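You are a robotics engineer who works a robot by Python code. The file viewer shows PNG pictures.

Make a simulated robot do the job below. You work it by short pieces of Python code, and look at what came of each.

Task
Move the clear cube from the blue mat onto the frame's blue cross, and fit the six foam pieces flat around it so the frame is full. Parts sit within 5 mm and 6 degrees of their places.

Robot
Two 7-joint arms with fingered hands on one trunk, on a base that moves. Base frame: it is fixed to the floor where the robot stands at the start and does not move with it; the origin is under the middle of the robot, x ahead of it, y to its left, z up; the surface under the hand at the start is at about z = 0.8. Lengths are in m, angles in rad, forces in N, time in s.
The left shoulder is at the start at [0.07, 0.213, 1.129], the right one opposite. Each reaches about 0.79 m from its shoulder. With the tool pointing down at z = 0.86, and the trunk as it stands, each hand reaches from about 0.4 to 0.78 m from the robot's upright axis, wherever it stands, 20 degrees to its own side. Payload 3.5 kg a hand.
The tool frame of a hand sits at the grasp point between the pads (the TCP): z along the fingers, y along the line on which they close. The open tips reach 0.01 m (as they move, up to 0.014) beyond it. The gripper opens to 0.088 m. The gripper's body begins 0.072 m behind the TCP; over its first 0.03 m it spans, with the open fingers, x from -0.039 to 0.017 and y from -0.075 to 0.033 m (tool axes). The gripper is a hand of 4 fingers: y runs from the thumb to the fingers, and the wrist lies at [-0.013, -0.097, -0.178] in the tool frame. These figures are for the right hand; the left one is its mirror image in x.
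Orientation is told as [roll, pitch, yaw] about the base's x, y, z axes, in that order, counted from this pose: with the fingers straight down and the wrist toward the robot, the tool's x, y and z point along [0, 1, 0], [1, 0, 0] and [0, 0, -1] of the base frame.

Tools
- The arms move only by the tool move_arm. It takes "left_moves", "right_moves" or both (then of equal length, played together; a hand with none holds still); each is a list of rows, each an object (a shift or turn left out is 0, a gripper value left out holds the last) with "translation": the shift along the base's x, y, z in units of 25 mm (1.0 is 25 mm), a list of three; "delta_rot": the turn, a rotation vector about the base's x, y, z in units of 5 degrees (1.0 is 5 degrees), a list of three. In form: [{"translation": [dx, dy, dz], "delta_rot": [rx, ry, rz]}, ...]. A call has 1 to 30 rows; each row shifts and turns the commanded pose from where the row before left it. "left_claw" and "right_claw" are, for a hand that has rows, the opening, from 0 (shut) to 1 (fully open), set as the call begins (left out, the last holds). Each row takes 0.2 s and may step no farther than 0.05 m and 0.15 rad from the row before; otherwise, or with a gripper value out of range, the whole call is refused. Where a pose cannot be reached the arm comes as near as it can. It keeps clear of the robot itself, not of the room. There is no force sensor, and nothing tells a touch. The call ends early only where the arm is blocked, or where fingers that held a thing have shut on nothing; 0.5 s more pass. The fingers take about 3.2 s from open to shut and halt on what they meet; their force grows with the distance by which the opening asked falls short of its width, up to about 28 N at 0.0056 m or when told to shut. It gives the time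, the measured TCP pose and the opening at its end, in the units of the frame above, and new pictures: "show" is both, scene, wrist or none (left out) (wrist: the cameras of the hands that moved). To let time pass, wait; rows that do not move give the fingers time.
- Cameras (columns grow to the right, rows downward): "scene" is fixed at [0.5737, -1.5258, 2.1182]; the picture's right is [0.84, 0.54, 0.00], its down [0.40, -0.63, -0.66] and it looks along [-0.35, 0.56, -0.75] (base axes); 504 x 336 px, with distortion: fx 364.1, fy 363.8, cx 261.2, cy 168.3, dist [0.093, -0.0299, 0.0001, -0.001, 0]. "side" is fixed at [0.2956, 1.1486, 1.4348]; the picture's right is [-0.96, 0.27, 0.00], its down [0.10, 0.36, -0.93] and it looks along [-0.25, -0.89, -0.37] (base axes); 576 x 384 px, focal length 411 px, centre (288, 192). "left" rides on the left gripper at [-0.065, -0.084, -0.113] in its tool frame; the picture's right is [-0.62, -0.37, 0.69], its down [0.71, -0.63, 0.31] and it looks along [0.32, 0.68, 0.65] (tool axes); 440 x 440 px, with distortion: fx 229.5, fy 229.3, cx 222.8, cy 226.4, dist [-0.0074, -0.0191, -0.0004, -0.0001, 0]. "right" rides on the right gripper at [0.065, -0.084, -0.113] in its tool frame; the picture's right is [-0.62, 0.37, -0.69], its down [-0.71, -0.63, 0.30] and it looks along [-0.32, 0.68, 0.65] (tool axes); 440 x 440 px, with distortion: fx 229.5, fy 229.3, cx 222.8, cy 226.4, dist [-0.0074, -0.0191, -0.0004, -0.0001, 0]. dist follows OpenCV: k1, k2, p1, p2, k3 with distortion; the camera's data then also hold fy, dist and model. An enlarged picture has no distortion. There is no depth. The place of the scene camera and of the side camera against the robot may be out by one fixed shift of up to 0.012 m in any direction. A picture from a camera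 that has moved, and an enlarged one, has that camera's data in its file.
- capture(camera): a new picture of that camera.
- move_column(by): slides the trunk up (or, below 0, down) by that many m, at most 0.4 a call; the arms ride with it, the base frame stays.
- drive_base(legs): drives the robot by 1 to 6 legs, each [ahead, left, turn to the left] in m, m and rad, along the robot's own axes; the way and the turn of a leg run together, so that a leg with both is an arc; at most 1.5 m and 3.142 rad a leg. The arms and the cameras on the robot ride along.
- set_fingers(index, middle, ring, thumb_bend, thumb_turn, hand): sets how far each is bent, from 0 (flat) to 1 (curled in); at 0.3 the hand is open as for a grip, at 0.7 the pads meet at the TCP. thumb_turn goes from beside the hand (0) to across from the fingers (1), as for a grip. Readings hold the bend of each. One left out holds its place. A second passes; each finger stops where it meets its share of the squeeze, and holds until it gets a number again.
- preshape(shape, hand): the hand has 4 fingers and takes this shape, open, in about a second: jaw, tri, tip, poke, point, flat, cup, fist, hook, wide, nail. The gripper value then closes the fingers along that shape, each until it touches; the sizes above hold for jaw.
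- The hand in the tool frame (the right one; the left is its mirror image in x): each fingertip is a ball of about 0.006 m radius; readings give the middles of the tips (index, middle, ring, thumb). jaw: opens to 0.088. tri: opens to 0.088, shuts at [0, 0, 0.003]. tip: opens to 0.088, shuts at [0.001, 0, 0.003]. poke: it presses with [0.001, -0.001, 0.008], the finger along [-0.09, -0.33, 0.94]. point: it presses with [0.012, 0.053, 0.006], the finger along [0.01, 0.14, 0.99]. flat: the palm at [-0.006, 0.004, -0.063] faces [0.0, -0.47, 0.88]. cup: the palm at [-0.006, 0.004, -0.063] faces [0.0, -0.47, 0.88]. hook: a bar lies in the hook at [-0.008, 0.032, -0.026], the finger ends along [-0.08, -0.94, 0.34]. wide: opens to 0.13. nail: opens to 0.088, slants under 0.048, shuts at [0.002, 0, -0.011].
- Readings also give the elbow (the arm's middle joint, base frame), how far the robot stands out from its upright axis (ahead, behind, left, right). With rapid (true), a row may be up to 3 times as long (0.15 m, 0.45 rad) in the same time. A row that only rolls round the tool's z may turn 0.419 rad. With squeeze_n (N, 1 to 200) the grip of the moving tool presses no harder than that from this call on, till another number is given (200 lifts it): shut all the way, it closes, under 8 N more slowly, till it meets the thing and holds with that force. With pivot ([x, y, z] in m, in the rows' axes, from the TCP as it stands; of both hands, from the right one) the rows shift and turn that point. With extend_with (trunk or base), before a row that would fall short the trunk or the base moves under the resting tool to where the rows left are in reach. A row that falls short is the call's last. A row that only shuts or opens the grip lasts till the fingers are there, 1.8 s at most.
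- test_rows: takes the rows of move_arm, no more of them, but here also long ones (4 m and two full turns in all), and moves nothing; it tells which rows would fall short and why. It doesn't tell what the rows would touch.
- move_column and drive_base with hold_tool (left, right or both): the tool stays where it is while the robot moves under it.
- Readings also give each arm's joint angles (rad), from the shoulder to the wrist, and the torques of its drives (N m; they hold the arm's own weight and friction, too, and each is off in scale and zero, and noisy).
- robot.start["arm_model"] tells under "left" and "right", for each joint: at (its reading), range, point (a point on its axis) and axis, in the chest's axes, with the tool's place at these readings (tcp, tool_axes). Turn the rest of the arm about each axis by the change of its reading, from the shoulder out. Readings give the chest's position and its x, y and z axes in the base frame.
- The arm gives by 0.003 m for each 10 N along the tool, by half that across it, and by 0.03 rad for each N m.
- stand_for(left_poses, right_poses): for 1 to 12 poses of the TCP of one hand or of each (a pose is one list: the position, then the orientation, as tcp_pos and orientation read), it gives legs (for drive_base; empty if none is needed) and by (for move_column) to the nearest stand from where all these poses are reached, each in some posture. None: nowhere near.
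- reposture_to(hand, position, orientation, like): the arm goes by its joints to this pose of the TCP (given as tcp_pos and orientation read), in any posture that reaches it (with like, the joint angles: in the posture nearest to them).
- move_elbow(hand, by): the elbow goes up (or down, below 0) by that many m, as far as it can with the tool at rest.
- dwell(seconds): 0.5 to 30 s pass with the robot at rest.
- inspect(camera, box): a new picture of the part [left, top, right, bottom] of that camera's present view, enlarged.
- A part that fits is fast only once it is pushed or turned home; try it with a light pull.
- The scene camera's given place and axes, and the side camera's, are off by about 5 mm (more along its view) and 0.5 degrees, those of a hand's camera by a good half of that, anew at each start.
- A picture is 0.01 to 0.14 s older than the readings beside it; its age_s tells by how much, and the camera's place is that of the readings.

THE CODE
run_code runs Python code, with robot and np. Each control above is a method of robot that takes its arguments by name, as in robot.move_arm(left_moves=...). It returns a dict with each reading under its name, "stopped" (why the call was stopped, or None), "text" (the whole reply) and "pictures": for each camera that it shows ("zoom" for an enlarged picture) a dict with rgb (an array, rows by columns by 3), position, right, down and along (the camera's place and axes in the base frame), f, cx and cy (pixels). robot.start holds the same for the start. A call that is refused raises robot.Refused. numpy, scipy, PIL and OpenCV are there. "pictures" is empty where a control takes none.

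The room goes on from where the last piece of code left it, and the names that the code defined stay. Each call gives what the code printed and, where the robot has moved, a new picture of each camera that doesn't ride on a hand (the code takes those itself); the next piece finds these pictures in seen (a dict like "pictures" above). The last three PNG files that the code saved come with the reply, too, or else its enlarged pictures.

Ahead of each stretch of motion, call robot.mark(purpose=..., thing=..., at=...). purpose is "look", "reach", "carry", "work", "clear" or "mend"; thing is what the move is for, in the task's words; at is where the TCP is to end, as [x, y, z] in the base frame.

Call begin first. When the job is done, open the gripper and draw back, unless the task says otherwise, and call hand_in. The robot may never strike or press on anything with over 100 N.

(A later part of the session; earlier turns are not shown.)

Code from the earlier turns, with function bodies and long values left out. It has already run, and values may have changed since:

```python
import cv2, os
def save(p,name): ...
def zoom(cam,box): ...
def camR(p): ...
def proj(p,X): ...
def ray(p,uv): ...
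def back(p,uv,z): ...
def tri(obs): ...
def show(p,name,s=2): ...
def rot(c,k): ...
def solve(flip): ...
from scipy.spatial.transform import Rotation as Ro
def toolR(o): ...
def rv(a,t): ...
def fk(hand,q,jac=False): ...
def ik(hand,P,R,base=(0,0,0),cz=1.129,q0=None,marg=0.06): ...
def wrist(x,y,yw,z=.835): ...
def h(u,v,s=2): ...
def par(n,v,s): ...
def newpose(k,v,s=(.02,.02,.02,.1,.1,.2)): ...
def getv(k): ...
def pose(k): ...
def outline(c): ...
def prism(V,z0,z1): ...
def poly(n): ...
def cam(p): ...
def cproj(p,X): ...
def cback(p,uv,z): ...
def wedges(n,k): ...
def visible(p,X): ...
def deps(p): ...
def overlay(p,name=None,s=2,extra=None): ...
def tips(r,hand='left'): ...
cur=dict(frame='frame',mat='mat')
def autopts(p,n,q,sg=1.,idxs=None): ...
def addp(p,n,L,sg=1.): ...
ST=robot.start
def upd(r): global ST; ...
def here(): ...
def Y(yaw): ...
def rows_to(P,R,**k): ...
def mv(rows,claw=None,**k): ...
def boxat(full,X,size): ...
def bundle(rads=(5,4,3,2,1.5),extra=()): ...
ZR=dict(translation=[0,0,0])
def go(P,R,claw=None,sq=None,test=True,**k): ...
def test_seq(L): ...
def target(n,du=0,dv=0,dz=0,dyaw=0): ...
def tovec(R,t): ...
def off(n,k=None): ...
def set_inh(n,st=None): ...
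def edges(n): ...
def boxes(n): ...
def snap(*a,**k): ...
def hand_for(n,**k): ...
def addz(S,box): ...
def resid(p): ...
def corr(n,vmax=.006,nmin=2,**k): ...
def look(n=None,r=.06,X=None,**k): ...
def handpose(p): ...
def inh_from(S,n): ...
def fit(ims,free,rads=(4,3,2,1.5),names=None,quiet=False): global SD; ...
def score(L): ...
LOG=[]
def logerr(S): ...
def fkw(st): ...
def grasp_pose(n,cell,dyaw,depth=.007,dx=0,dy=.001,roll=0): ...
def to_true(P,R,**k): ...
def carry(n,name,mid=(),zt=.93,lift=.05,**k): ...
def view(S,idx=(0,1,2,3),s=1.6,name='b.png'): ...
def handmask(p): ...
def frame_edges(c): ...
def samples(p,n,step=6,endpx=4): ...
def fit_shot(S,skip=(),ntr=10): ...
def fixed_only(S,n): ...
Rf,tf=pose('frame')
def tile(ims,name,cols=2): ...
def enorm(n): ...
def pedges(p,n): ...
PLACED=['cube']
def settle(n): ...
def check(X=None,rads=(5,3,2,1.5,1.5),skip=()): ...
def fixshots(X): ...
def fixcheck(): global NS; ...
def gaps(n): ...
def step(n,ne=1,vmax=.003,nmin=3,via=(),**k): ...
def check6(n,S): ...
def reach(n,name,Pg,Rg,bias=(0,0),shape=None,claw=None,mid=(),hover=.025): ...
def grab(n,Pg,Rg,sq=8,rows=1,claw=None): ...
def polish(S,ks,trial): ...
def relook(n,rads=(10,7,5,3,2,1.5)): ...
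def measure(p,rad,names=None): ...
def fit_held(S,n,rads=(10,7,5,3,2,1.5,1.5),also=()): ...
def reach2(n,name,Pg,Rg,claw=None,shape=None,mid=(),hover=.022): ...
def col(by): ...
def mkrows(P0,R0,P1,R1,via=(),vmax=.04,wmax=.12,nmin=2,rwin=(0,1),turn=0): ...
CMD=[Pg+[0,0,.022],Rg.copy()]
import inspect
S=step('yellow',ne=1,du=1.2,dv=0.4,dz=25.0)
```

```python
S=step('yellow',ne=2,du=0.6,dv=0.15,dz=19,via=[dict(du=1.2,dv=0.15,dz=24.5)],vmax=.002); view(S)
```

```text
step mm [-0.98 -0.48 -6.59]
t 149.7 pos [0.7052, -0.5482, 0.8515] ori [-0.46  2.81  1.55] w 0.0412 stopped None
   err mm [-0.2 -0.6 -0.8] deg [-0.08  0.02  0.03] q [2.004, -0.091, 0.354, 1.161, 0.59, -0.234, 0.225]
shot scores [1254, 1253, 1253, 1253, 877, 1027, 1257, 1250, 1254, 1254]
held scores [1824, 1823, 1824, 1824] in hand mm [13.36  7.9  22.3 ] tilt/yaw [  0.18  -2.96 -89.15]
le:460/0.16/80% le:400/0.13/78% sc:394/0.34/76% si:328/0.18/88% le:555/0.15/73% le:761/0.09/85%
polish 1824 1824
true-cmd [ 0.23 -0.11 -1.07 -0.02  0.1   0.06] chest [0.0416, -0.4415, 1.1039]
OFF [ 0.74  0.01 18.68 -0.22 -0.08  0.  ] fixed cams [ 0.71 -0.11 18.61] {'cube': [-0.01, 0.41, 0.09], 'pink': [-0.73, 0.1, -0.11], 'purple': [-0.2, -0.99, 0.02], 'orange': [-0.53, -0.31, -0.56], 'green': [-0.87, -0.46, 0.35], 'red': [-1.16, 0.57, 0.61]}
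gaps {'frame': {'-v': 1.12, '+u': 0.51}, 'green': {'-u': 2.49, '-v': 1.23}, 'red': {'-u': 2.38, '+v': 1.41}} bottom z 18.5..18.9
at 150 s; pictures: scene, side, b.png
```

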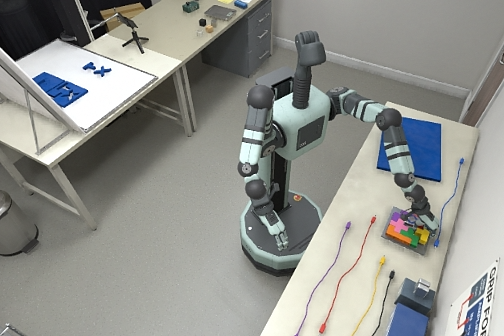

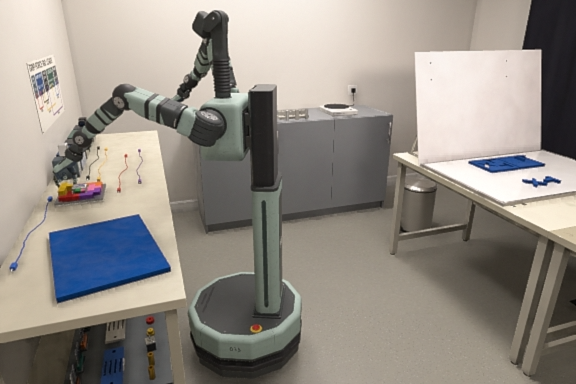

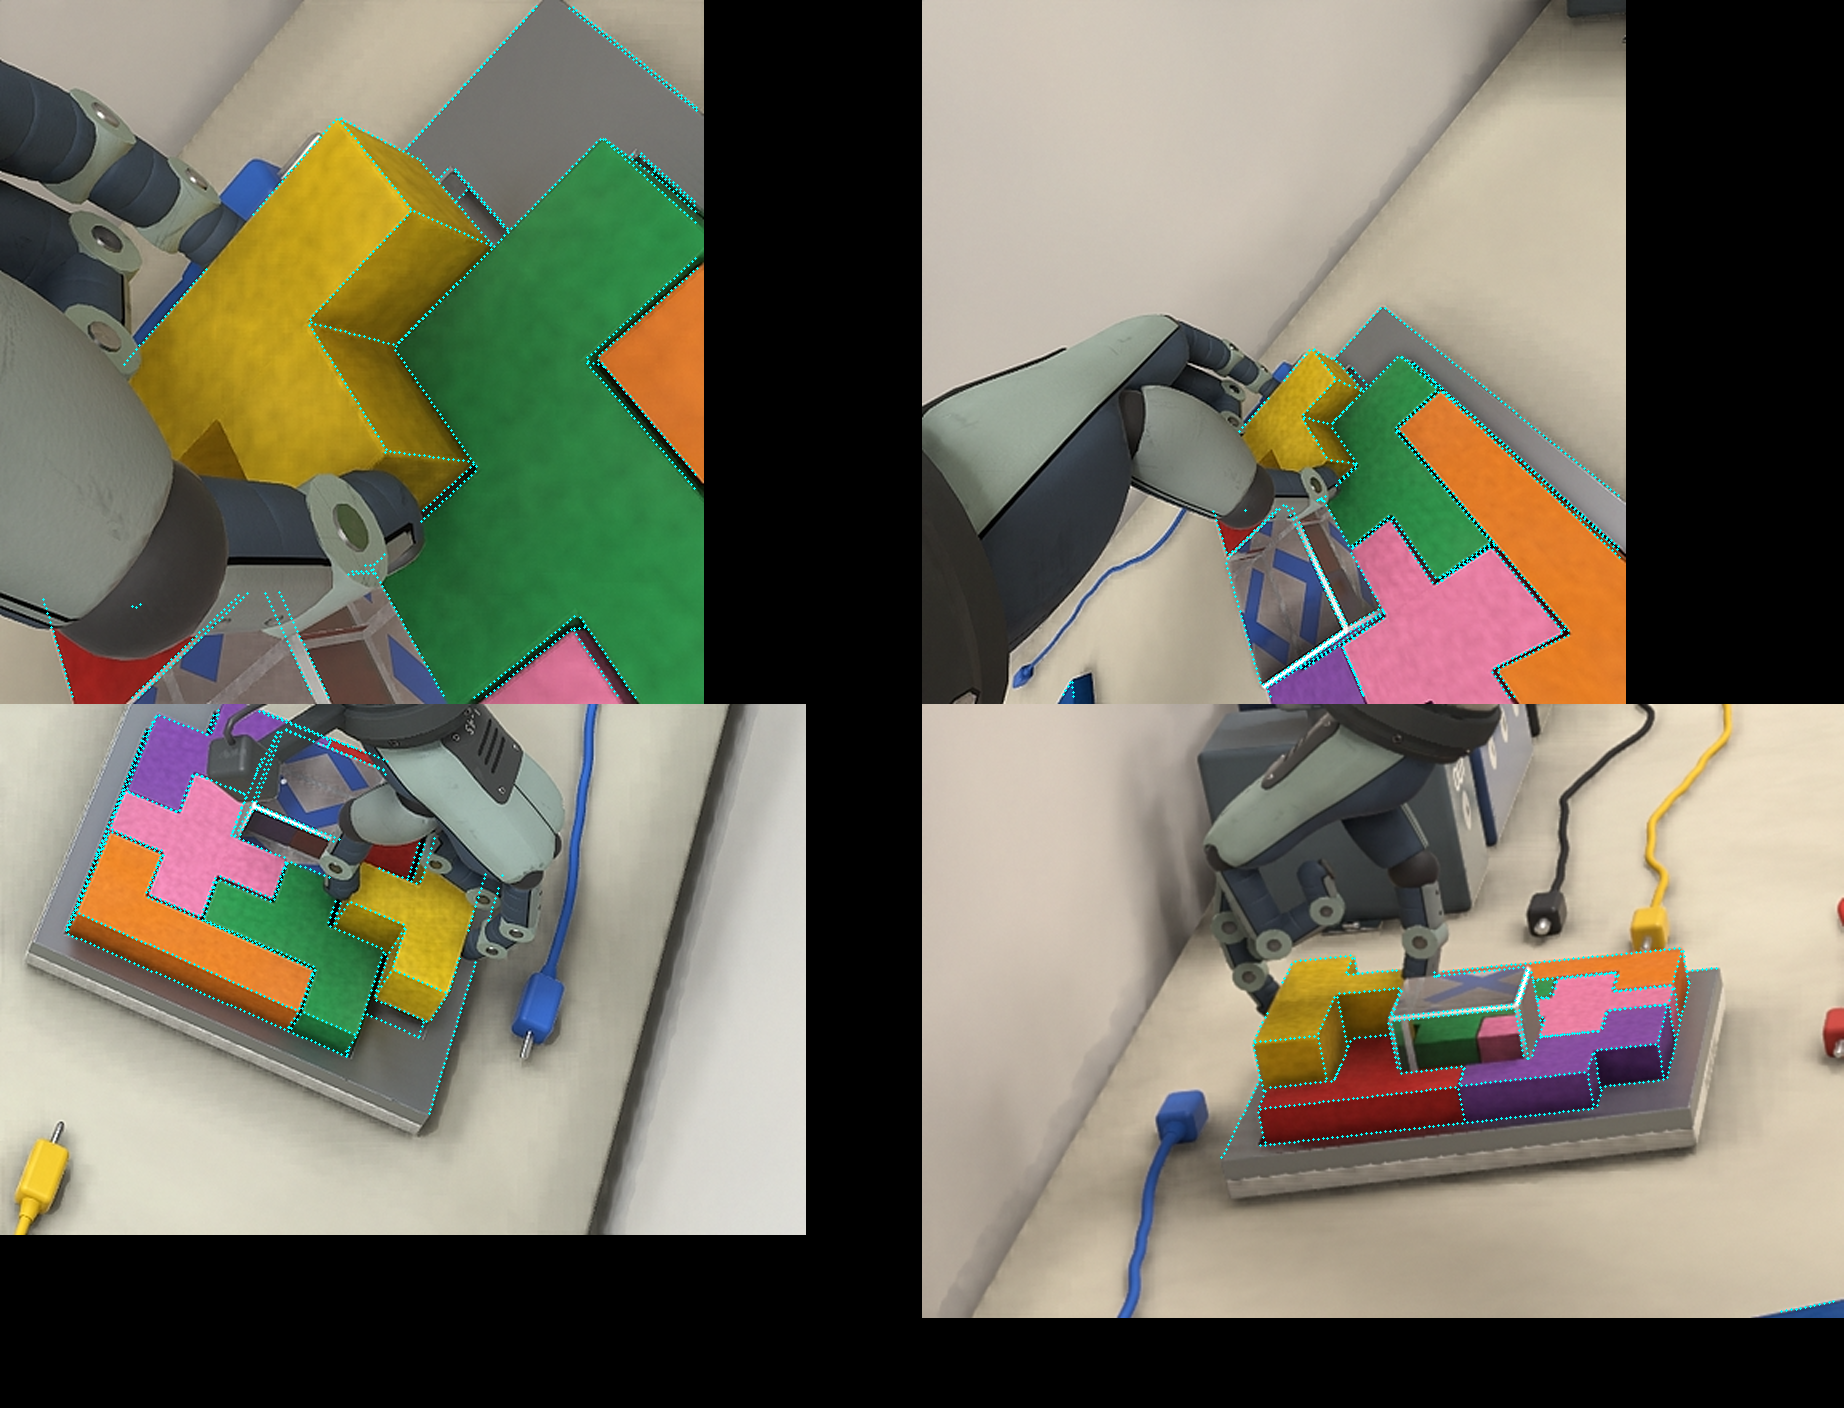

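```python
S=step('yellow',ne=3,du=-0.5,dv=0.15,dz=11,vmax=.002); view(S); print((tips(ST)-target('yellow')[1])@Rf*1e3)
```

```text
step mm [-1.14 -0.04 -7.89]
t 151.1 pos [0.7039, -0.5483, 0.8453] ori [-0.46  2.81  1.55] w 0.0412 stopped None
   err mm [-0.3 -0.6  0.8] deg [-0.21 -0.1   0.03] q [1.988, -0.094, 0.353, 1.159, 0.588, -0.222, 0.23]
shot scores [1284, 1284, 1284, 1284, 1279, 1284, 1286, 1279, 1284, 1284]
held scores [1809, 1809, 1809, 1809] in hand mm [13.31  7.85 22.25] tilt/yaw [  0.11  -2.99 -89.15]
le:440/0.14/82% le:395/0.13/78% sc:377/0.37/71% si:328/0.18/86% le:549/0.14/74% le:752/0.08/85%
polish 1810 1810
true-cmd [ 0.45 -0.57 -0.41 -0.15 -0.03  0.05] chest [0.0416, -0.4415, 1.1039]
OFF [-0.24 -0.5  11.51 -0.28 -0.11 -0.  ] fixed cams [-0.26 -0.66 11.4 ] {'cube': [0.02, 0.39, 0.08], 'pink': [-0.72, 0.09, -0.1], 'purple': [-0.18, -0.98, -0.09], 'orange': [-0.51, -0.32, -0.57], 'green': [-0.84, -0.48, 0.33], 'red': [-1.14, 0.54, 0.66]}
gaps {'frame': {'-v': 0.61, '+u': 1.5}, 'green': {'-u': 1.48, '-v': 0.74}, 'red': {'-u': 1.33, '+v': 1.87}} bottom z 11.3..11.8
[[ 18.574  -13.4137  31.2574]
 [ -6.8151  -5.3801  84.6121]
 [ -9.0466   7.7994  89.8332]
 [-34.2241 -13.0422  34.6515]]
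at 151 s; pictures: scene, side, b.png
```

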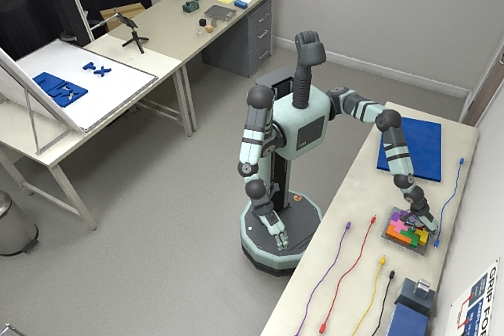

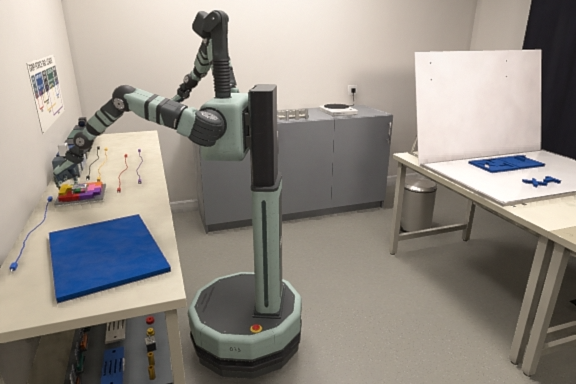

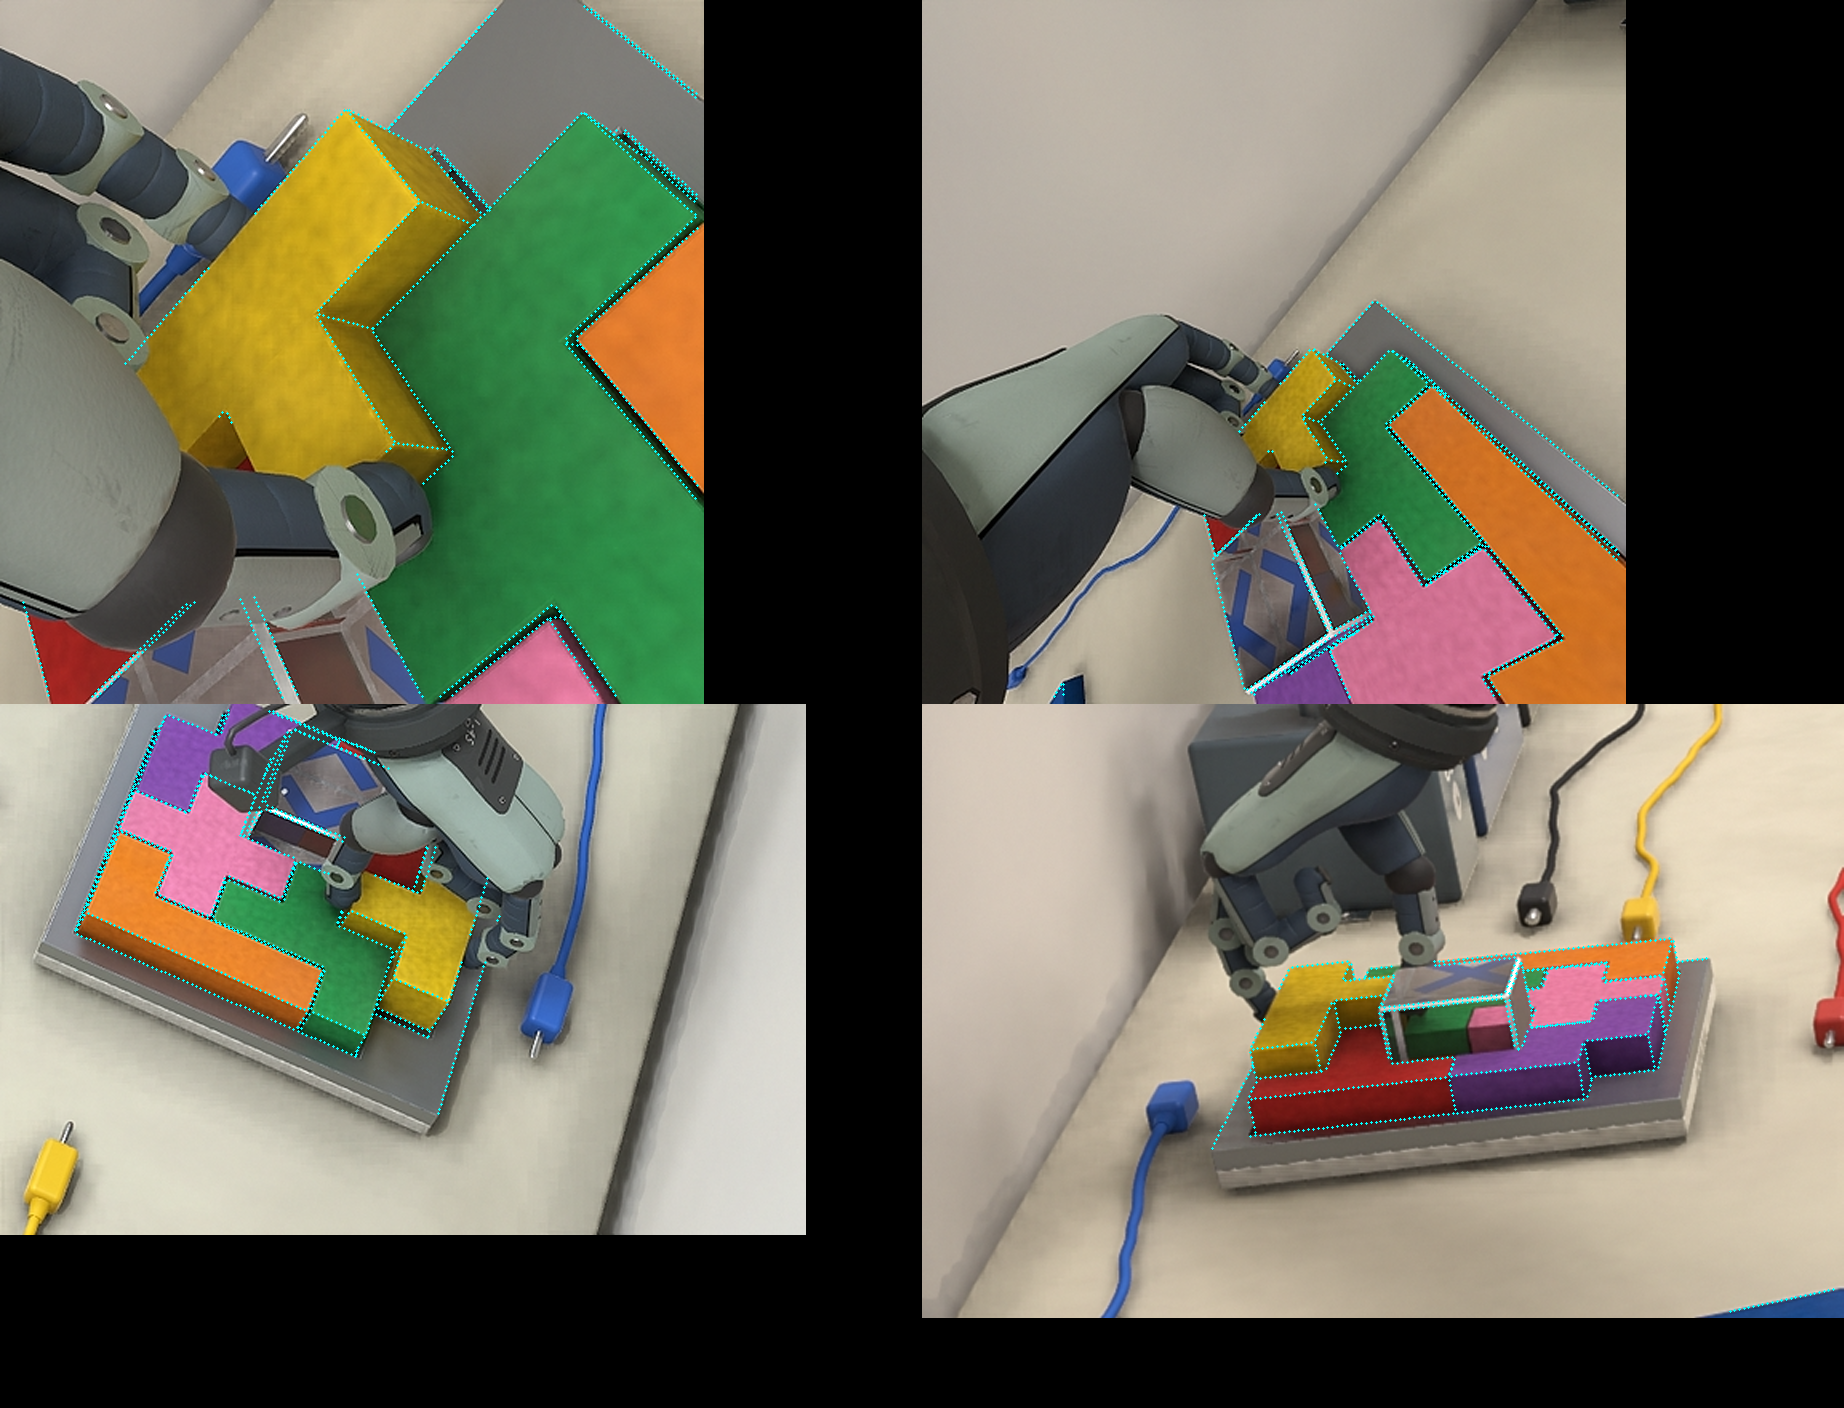

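```python
S=step('yellow',ne=2,du=-0.25,dv=0.4,dz=8.2,via=[dict(du=-0.25,dv=0.4,dz=10.2)],vmax=.001); view(S); print((tips(ST)-target('yellow')[1])@Rf*1e3)
```

```text
step mm [ 0.11  0.56 -3.03]
t 152.1 pos [0.7036, -0.5477, 0.8427] ori [-0.46  2.81  1.55] w 0.0412 stopped None
   err mm [-0.7 -0.6  1.3] deg [-0.42 -0.16  0.03] q [1.983, -0.094, 0.351, 1.157, 0.586, -0.218, 0.23]
shot scores [1291, 1291, 1291, 1291, 1250, 1291, 1292, 1281, 1290, 1290]
held scores [1817, 1817, 1817, 1817] in hand mm [13.3   7.83 22.25] tilt/yaw [  0.11  -2.96 -89.14]
le:449/0.13/81% le:393/0.11/80% sc:359/0.36/74% si:328/0.19/87% le:555/0.13/73% le:747/0.09/86%
polish 1817 1817
true-cmd [ 0.09 -0.86  0.24 -0.36 -0.09  0.06] chest [0.0412, -0.4414, 1.104]
OFF [-0.5  -0.22  9.13 -0.28 -0.09  0.  ] fixed cams [-0.51 -0.39  9.05] {'cube': [0.05, 0.4, 0.08], 'pink': [-0.69, 0.09, -0.1], 'purple': [-0.15, -0.95, -0.11], 'orange': [-0.49, -0.33, -0.57], 'green': [-0.84, -0.48, 0.32], 'red': [-1.19, 0.6, 0.63]}
gaps {'frame': {'-v': 0.89, '+u': 1.76}, 'green': {'-u': 1.23, '-v': 1.04}, 'red': {'-u': 1.14, '+v': 1.64}} bottom z 8.9..9.4
[[ 18.3003 -12.8013  28.6574]
 [ -7.0888  -4.7677  82.0121]
 [ -9.3203   8.4119  87.2332]
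 [-34.4978 -12.4298  32.0515]]
at 152 s; pictures: scene, side, b.png
```

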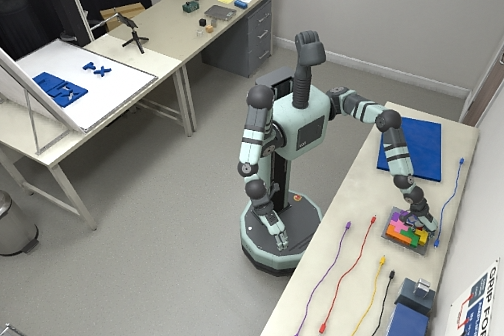

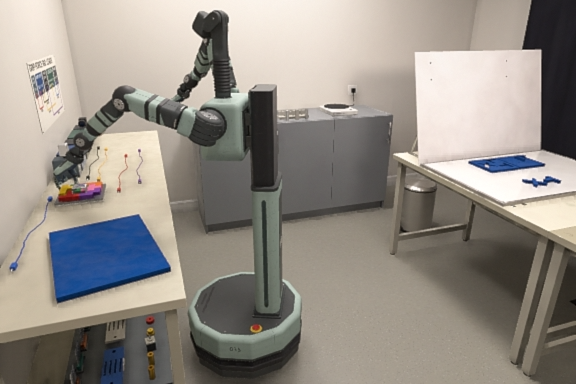

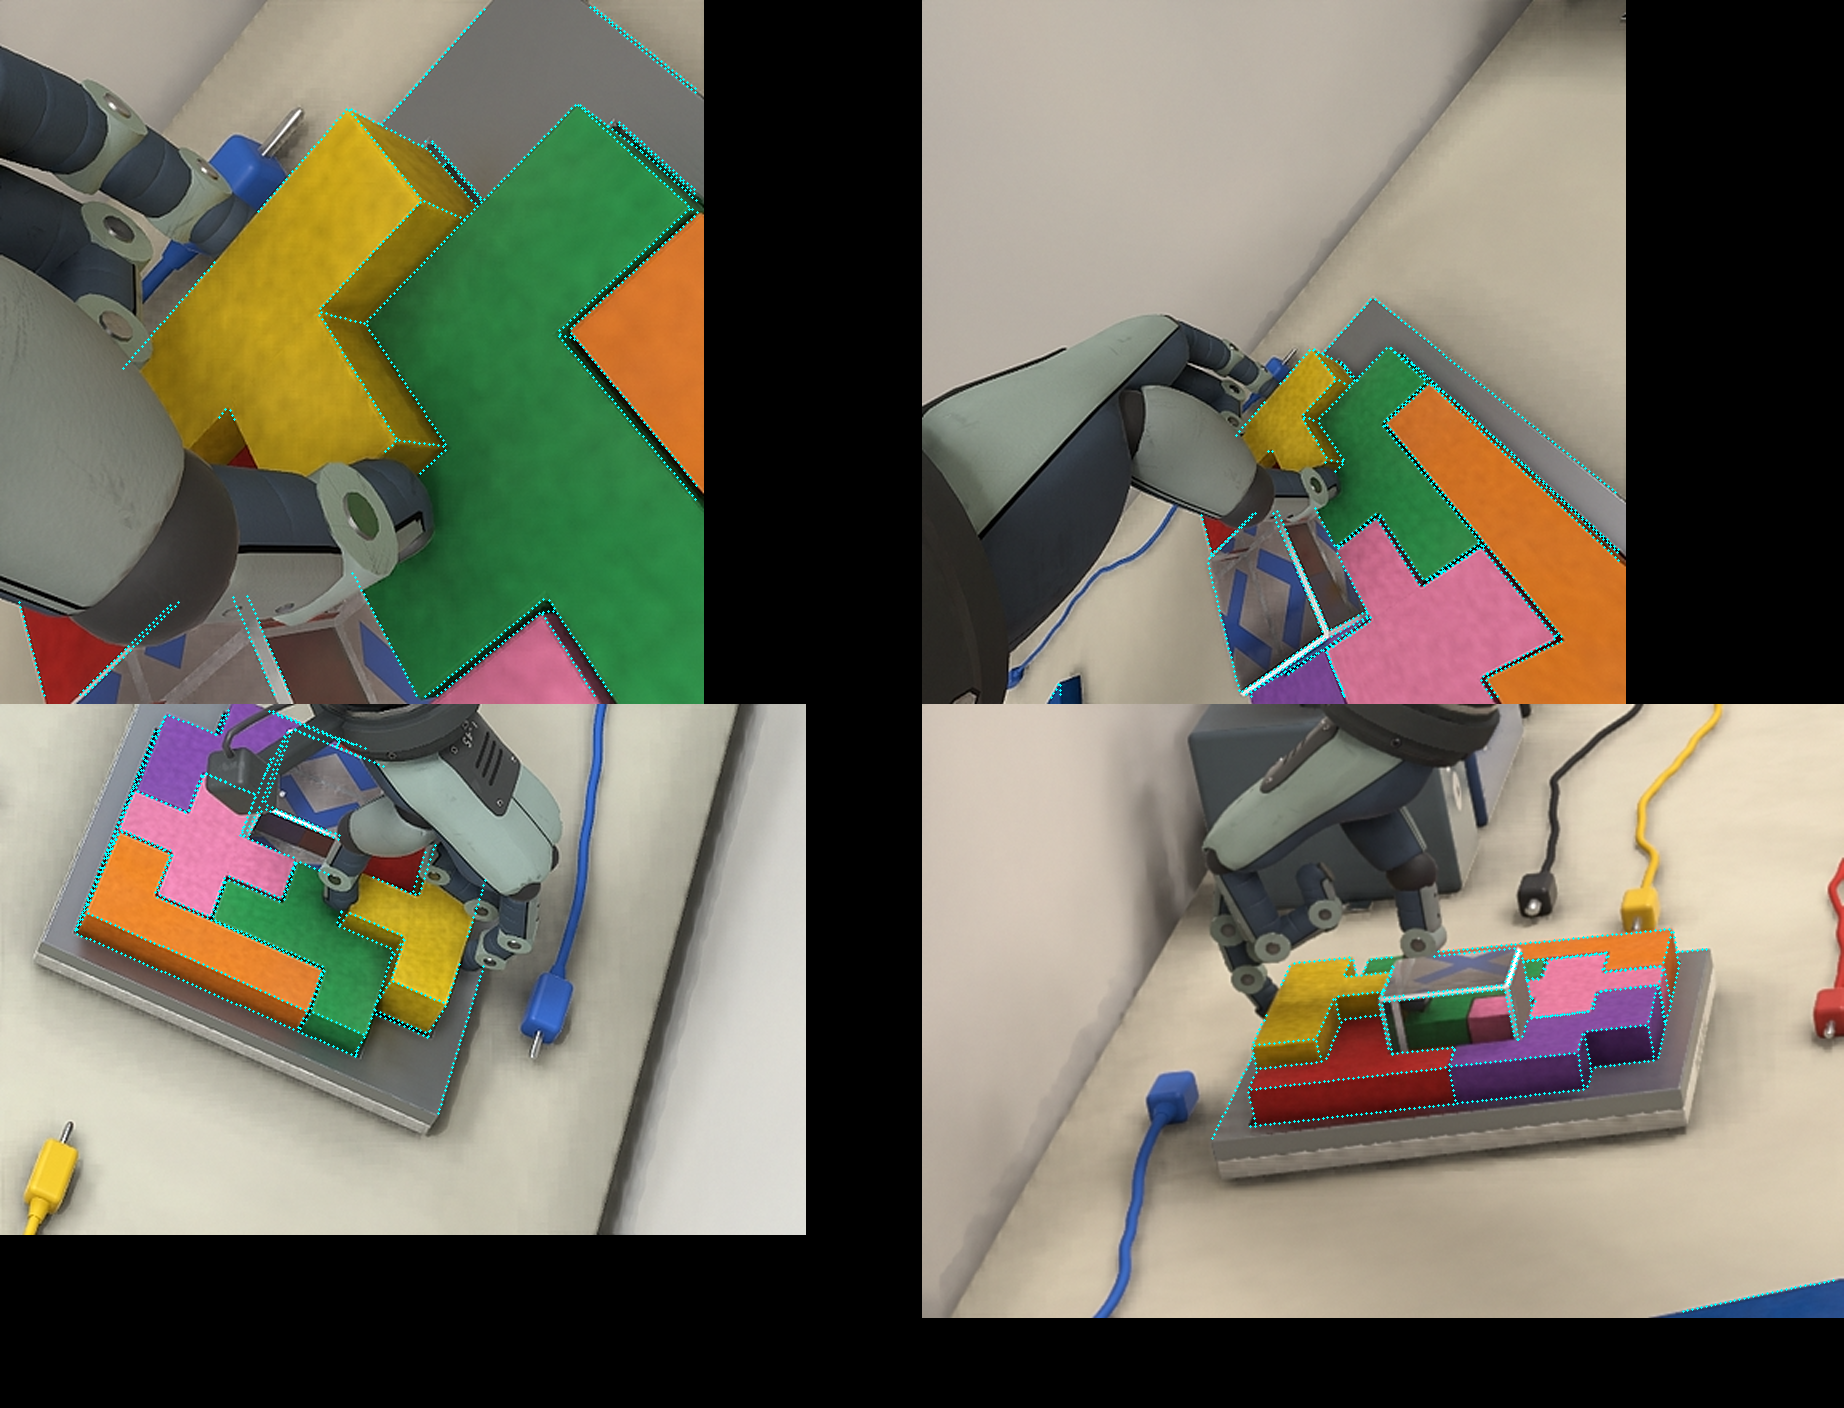

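```python
def pj(p,X):
    d=np.array(X)-np.array(p['position']);return np.array([p['cx']+p['f']*d@p['right']/(d@p['along']),p['cy']+p['f']*d@p['down']/(d@p['along'])])
th=tips(ST)[3]
ims=[]
for cam,w in (('scene',21),('side',24)):
    c=pj(seen[cam],th+[0,0,.008]);
    if cam=='scene': c=c+[2.5,1]
    z=zoom(cam,[c[0]-w,c[1]-w*2/3,c[0]+w,c[1]+w*2/3]);ims.append(cv2.resize(z['rgb'],(900,600),interpolation=cv2.INTER_CUBIC))
z=zoom('left',[205,255,295,345]);ims.append(cv2.resize(z['rgb'],(700,700),interpolation=cv2.INTER_CUBIC))
z=zoom('left',[230,200,300,270]);ims.append(cv2.resize(z['rgb'],(700,700),interpolation=cv2.INTER_CUBIC))
tile(ims,'b.png')
```

```text
at 152 s; pictures: b.png
```

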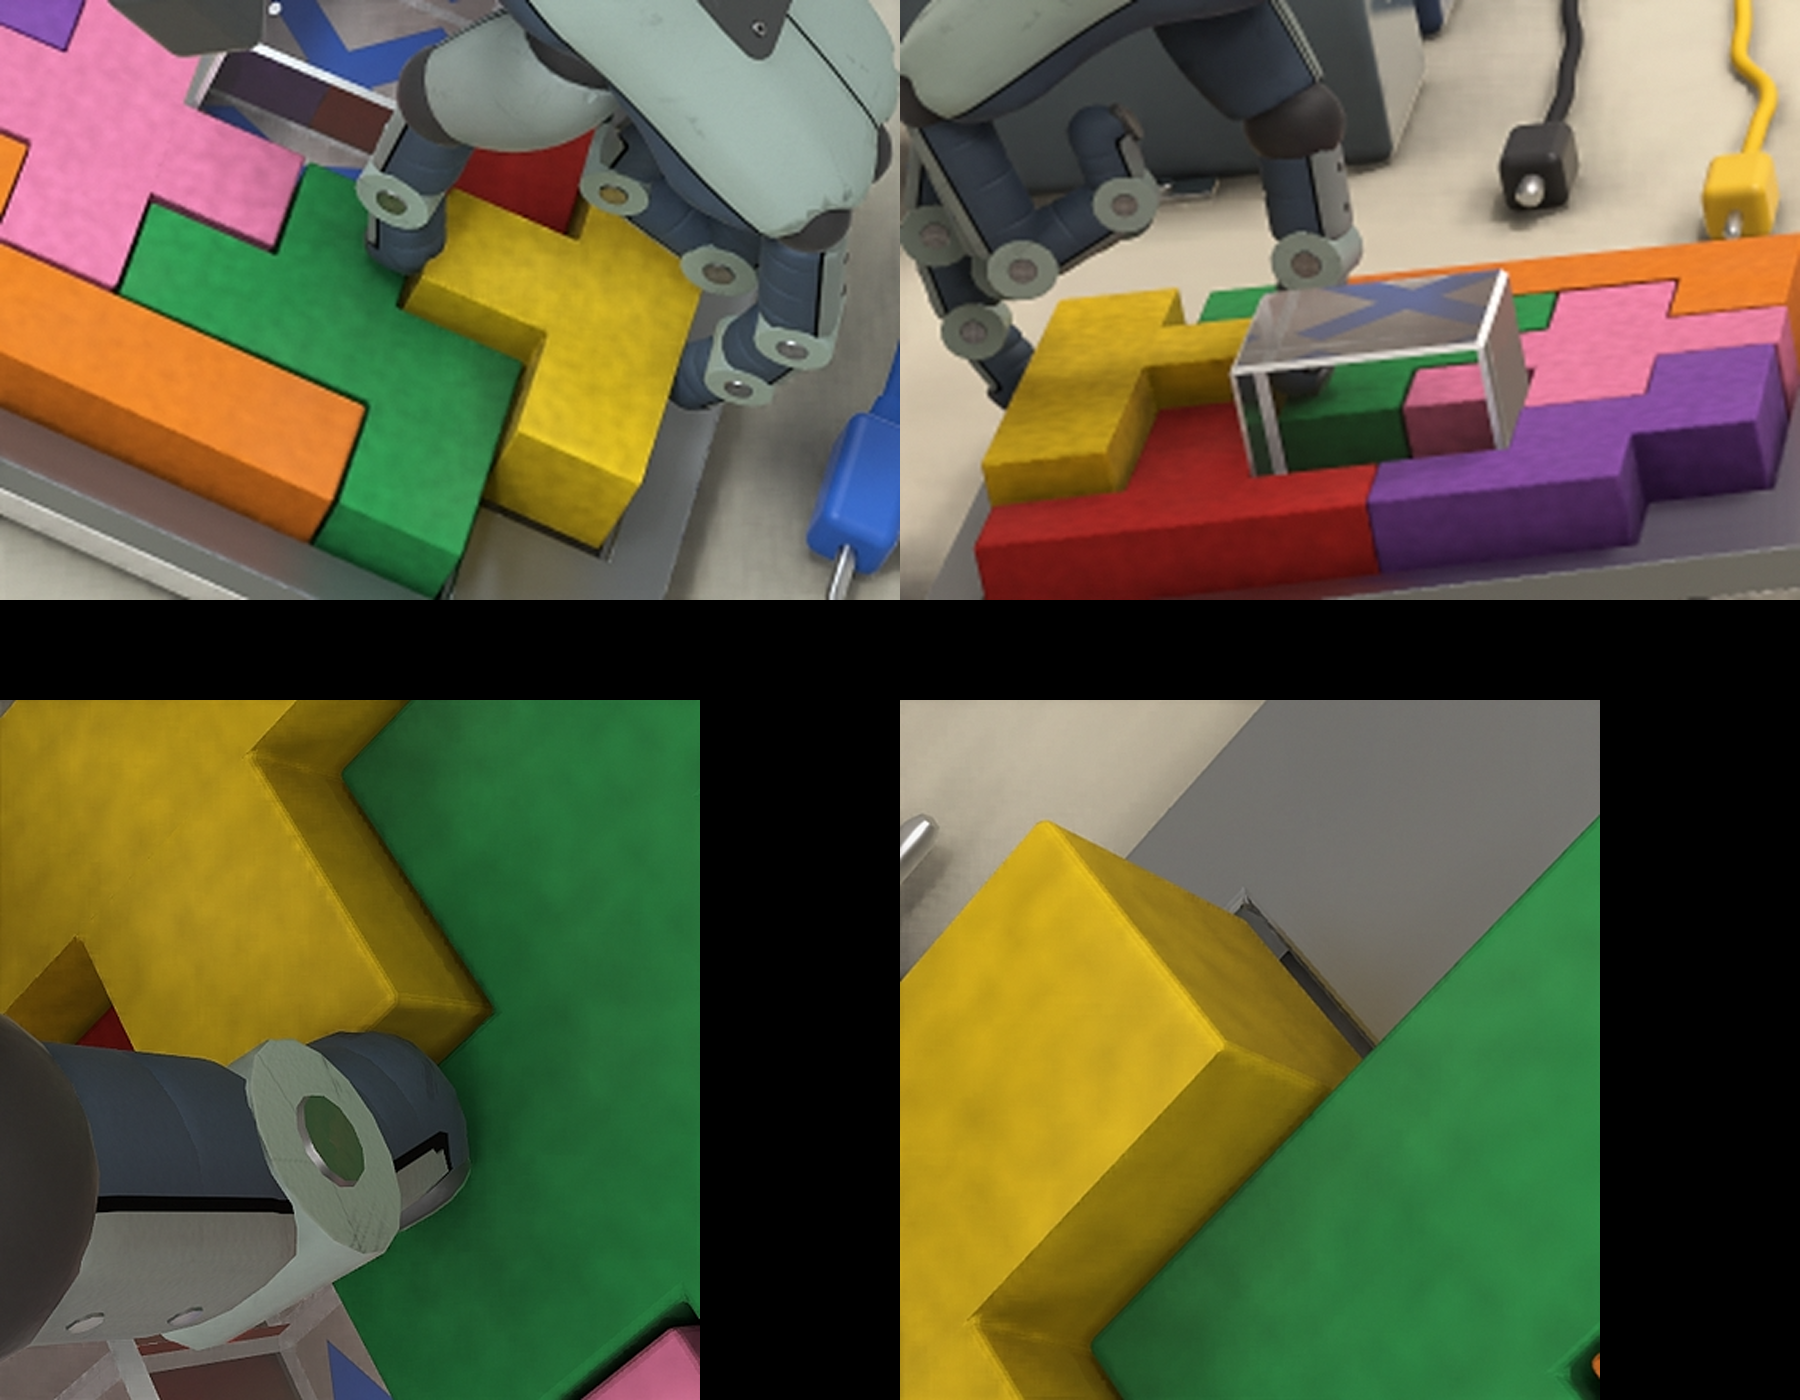

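```python
robot.mark(purpose="clear",thing="yellow foam piece",at=(CMD[0]+[0,0,.1]).tolist())
mv([ZR],claw=.62)
PLACED.append('yellow')
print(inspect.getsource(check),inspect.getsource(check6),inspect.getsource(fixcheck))
S=check(skip=['yellow']); check6('yellow',S); view(S)
```

```text
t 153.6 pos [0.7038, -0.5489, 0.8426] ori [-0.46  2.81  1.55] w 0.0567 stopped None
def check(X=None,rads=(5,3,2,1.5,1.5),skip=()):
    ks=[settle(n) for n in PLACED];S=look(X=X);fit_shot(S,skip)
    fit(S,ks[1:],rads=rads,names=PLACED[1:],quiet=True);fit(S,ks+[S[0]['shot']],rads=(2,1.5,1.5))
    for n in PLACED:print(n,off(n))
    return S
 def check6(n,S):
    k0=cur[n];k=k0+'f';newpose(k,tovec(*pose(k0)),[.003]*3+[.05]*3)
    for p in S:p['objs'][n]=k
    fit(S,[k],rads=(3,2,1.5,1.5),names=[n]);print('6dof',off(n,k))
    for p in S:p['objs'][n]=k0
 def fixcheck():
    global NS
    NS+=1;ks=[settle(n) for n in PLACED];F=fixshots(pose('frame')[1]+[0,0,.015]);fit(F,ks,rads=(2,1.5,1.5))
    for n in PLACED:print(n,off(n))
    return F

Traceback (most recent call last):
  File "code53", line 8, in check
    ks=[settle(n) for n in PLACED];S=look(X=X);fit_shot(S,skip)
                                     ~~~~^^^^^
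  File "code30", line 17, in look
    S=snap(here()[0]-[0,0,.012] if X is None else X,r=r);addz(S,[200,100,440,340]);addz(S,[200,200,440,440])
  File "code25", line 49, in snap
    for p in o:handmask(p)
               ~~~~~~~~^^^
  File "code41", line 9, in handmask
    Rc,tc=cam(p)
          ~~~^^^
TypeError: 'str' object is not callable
at 154 s; pictures: scene, side, 688_zoom.png, 689_zoom.png, 690_zoom.png
```

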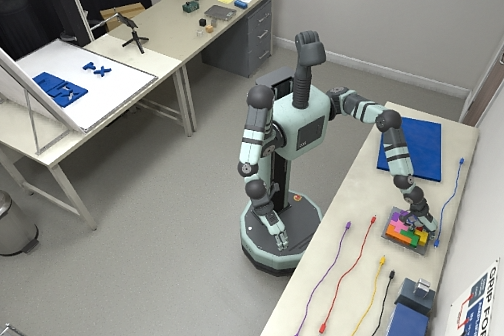

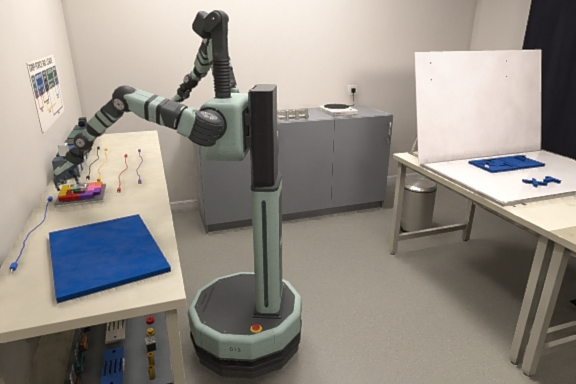

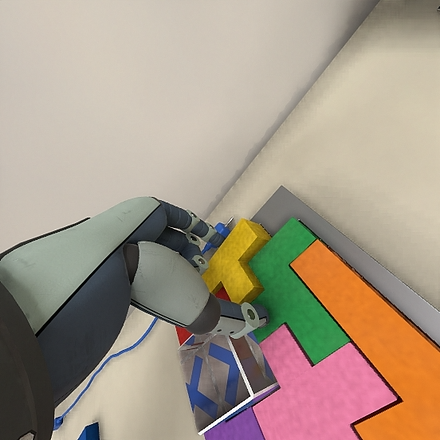

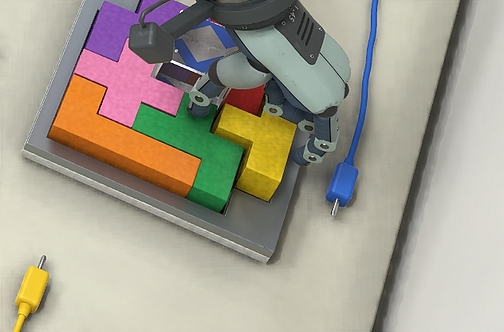

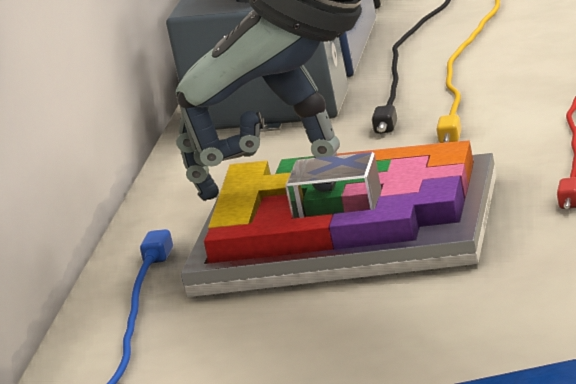

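```python
import linecache,ast
defs={}
for i in range(1,200):
    L=linecache.getlines(f'code{i}')
    if not L: continue
    src_=''.join(L)
    try: tree_=ast.parse(src_)
    except Exception: continue
    for nd in tree_.body:
        if isinstance(nd,ast.FunctionDef): defs[nd.name]=(i,ast.get_source_segment(src_,nd))
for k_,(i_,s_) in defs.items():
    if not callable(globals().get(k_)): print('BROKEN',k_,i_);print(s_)
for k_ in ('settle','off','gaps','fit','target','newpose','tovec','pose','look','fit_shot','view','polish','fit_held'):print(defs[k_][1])
```

```text
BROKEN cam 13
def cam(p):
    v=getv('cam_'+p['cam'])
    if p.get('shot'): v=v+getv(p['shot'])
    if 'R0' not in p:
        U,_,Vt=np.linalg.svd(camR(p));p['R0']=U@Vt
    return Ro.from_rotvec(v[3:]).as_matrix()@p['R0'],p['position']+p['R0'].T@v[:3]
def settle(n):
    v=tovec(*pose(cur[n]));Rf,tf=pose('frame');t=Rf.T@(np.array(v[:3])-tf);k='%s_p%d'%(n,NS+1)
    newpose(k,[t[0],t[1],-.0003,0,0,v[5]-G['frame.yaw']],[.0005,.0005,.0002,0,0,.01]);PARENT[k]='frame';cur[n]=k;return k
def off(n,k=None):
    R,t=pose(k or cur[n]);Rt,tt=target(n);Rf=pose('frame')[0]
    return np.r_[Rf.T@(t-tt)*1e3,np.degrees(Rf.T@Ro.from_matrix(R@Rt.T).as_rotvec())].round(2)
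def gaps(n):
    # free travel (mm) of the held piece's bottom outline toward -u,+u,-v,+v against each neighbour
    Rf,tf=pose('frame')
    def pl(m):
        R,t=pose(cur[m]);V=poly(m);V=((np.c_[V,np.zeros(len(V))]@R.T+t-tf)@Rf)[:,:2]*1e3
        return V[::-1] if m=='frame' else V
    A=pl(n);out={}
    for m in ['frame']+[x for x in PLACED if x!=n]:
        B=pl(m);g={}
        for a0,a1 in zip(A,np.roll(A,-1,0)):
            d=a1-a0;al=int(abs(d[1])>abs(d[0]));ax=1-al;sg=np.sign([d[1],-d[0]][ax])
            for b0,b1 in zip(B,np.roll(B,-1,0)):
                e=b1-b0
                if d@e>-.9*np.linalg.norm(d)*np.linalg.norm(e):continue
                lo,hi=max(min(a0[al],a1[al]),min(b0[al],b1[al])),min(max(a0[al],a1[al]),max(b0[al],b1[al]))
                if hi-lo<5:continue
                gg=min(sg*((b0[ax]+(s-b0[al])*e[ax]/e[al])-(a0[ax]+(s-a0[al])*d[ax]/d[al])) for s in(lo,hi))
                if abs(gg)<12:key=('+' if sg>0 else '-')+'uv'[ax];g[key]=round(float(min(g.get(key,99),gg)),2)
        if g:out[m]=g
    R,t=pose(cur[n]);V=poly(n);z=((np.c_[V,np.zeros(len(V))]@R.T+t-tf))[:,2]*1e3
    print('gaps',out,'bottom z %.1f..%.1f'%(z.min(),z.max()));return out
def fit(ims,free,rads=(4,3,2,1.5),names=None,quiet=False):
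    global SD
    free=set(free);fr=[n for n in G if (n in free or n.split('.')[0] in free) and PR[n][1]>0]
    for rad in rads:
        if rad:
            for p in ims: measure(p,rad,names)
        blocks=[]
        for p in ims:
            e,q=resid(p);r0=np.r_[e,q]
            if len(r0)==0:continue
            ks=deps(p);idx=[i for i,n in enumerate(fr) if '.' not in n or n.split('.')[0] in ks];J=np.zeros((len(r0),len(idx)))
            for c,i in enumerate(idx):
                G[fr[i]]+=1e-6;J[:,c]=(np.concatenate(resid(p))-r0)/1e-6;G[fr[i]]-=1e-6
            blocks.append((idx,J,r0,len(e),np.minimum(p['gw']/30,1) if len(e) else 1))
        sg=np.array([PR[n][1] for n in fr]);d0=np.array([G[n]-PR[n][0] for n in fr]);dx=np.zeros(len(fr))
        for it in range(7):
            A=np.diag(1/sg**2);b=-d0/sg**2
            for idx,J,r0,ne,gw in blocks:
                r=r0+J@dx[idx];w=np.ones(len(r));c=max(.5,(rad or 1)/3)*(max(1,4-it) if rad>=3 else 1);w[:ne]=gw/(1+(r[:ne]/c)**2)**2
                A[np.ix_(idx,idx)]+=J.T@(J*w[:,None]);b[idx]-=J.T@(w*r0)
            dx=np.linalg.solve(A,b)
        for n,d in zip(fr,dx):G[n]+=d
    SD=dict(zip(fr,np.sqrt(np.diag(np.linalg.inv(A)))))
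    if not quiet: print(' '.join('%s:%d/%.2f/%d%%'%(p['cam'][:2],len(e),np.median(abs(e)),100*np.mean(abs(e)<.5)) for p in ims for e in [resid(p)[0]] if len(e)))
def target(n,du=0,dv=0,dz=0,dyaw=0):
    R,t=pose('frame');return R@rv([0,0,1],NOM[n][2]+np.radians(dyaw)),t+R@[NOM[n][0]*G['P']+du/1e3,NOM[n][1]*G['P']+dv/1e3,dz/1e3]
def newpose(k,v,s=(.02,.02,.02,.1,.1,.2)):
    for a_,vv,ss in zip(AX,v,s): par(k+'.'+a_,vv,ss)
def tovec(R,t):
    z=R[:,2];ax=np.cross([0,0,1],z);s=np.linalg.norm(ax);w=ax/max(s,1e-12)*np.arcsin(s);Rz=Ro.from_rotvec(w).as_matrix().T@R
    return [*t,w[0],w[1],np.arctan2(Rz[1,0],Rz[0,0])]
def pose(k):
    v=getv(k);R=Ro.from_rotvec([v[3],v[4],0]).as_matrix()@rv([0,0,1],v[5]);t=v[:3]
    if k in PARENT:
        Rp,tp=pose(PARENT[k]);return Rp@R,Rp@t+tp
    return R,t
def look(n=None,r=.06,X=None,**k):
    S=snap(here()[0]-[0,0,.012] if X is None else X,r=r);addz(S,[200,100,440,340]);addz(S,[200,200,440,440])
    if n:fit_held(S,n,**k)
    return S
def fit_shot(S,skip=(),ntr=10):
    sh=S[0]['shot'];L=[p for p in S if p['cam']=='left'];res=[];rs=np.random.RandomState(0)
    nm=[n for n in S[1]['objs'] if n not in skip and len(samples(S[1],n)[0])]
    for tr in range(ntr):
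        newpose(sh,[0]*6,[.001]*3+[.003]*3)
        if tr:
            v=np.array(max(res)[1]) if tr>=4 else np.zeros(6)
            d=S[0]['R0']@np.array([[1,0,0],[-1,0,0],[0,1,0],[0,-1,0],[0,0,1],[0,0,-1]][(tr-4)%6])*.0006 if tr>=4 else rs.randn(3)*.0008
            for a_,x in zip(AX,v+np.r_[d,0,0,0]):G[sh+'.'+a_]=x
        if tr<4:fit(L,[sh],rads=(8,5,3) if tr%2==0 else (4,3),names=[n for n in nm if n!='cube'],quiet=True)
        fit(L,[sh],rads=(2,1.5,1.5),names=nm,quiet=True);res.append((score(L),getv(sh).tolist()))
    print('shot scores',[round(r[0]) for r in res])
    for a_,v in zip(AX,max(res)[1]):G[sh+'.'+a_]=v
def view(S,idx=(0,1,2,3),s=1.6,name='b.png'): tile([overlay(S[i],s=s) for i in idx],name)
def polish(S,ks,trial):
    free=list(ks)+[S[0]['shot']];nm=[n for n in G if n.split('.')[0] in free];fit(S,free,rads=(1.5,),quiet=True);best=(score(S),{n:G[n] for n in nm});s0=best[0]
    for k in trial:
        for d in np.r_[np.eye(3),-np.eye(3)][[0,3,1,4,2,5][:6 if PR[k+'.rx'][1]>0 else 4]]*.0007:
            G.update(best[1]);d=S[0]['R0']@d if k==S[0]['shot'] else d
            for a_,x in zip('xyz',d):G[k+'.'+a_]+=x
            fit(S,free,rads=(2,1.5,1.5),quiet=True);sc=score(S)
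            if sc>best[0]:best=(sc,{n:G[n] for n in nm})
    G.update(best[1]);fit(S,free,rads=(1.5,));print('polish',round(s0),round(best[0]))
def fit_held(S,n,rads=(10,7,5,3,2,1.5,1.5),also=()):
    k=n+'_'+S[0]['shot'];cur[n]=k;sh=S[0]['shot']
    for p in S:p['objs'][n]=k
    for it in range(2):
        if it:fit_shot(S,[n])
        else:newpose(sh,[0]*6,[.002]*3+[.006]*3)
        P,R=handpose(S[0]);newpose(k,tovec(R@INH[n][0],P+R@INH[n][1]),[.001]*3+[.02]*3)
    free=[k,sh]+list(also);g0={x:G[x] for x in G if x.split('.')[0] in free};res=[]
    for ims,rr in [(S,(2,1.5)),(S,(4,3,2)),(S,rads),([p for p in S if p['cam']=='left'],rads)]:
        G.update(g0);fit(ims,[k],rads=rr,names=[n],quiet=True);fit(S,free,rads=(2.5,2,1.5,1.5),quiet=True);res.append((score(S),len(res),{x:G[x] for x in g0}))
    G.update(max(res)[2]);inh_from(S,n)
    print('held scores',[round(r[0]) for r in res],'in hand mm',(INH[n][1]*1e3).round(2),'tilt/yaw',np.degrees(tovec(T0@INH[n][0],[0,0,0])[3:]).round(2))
at 154 s; pictures: none, as the robot has not moved
```

```python
exec(defs['cam'][1])
PLACED.remove('yellow')
def loose(n,inits,X=None):
    ks=[settle(m) for m in PLACED];S=look(X=X);fit_shot(S,[n]);k=n+'_'+S[0]['shot'];cur[n]=k
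    for p in S:p['objs'][n]=k
    res=[]
    for (du,dv,dz,ru,rv_) in inits:
        Rt,tt=target(n,du=du,dv=dv,dz=dz);newpose(k,tovec(Ro.from_rotvec(Rf@np.radians([ru,rv_,0])).as_matrix()@Rt,tt),[.003]*3+[.08]*3)
        fit(S,[k],rads=(10,7,5,3,2,1.5),names=[n],quiet=True);res.append((score(S),getv(k).tolist()))
    print([round(x[0]) for x in res]);newpose(k,max(res)[1],[.003]*3+[.08]*3)
    fit(S,ks+[k],rads=(3,2,1.5),quiet=True);polish(S,ks+[k],[k])
    print('OFF',off(n),{m:off(m)[[0,1,5]].tolist() for m in PLACED});gaps(n);return S
S=loose('yellow',[(-.5,-1,4,-5,0),(-.5,-1,6,-3,0),(-.5,-1,8,0,0),(-.5,-1,5,-3,-3),(-.5,-1,7,-2,2)])
logerr(S);view(S)
tile([cv2.resize(S[i]['rgb'],None,fx=1.6,fy=1.6,interpolation=cv2.INTER_CUBIC) for i in (0,2,3)]+[cv2.resize(zoom('left',[230,200,300,270])['rgb'],(700,700))],'c.png')
```

```text
shot scores [798, 290, 651, 338, 804, 798, 793, 678, 802, 806]
[208, 207, 207, 208, 207]
le:367/0.18/73% le:379/0.18/74% sc:337/0.43/57% si:327/0.22/84% le:523/0.17/78% le:670/0.09/87%
polish 1535 1564
OFF [ 1.2  -0.97  4.63 -4.91 -0.3   0.65] {'cube': [-0.12, 0.39, 0.03], 'pink': [-0.89, 0.12, 0.0], 'purple': [-0.24, -1.03, -0.01], 'orange': [0.13, -0.2, -0.26], 'green': [-0.9, -0.32, 0.2], 'red': [-1.23, 0.36, 0.47]}
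gaps {'frame': {'-v': 0.23, '+u': -0.44}, 'green': {'-u': 3.16, '-v': -0.01}, 'red': {'-u': 2.83, '+v': 2.5}} bottom z 0.3..8.6
true-cmd [ 1.05 -0.21 -0.9  -0.52 -0.03  0.06] chest [0.0415, -0.4415, 1.1039]
at 154 s; pictures: b.png, c.png
```

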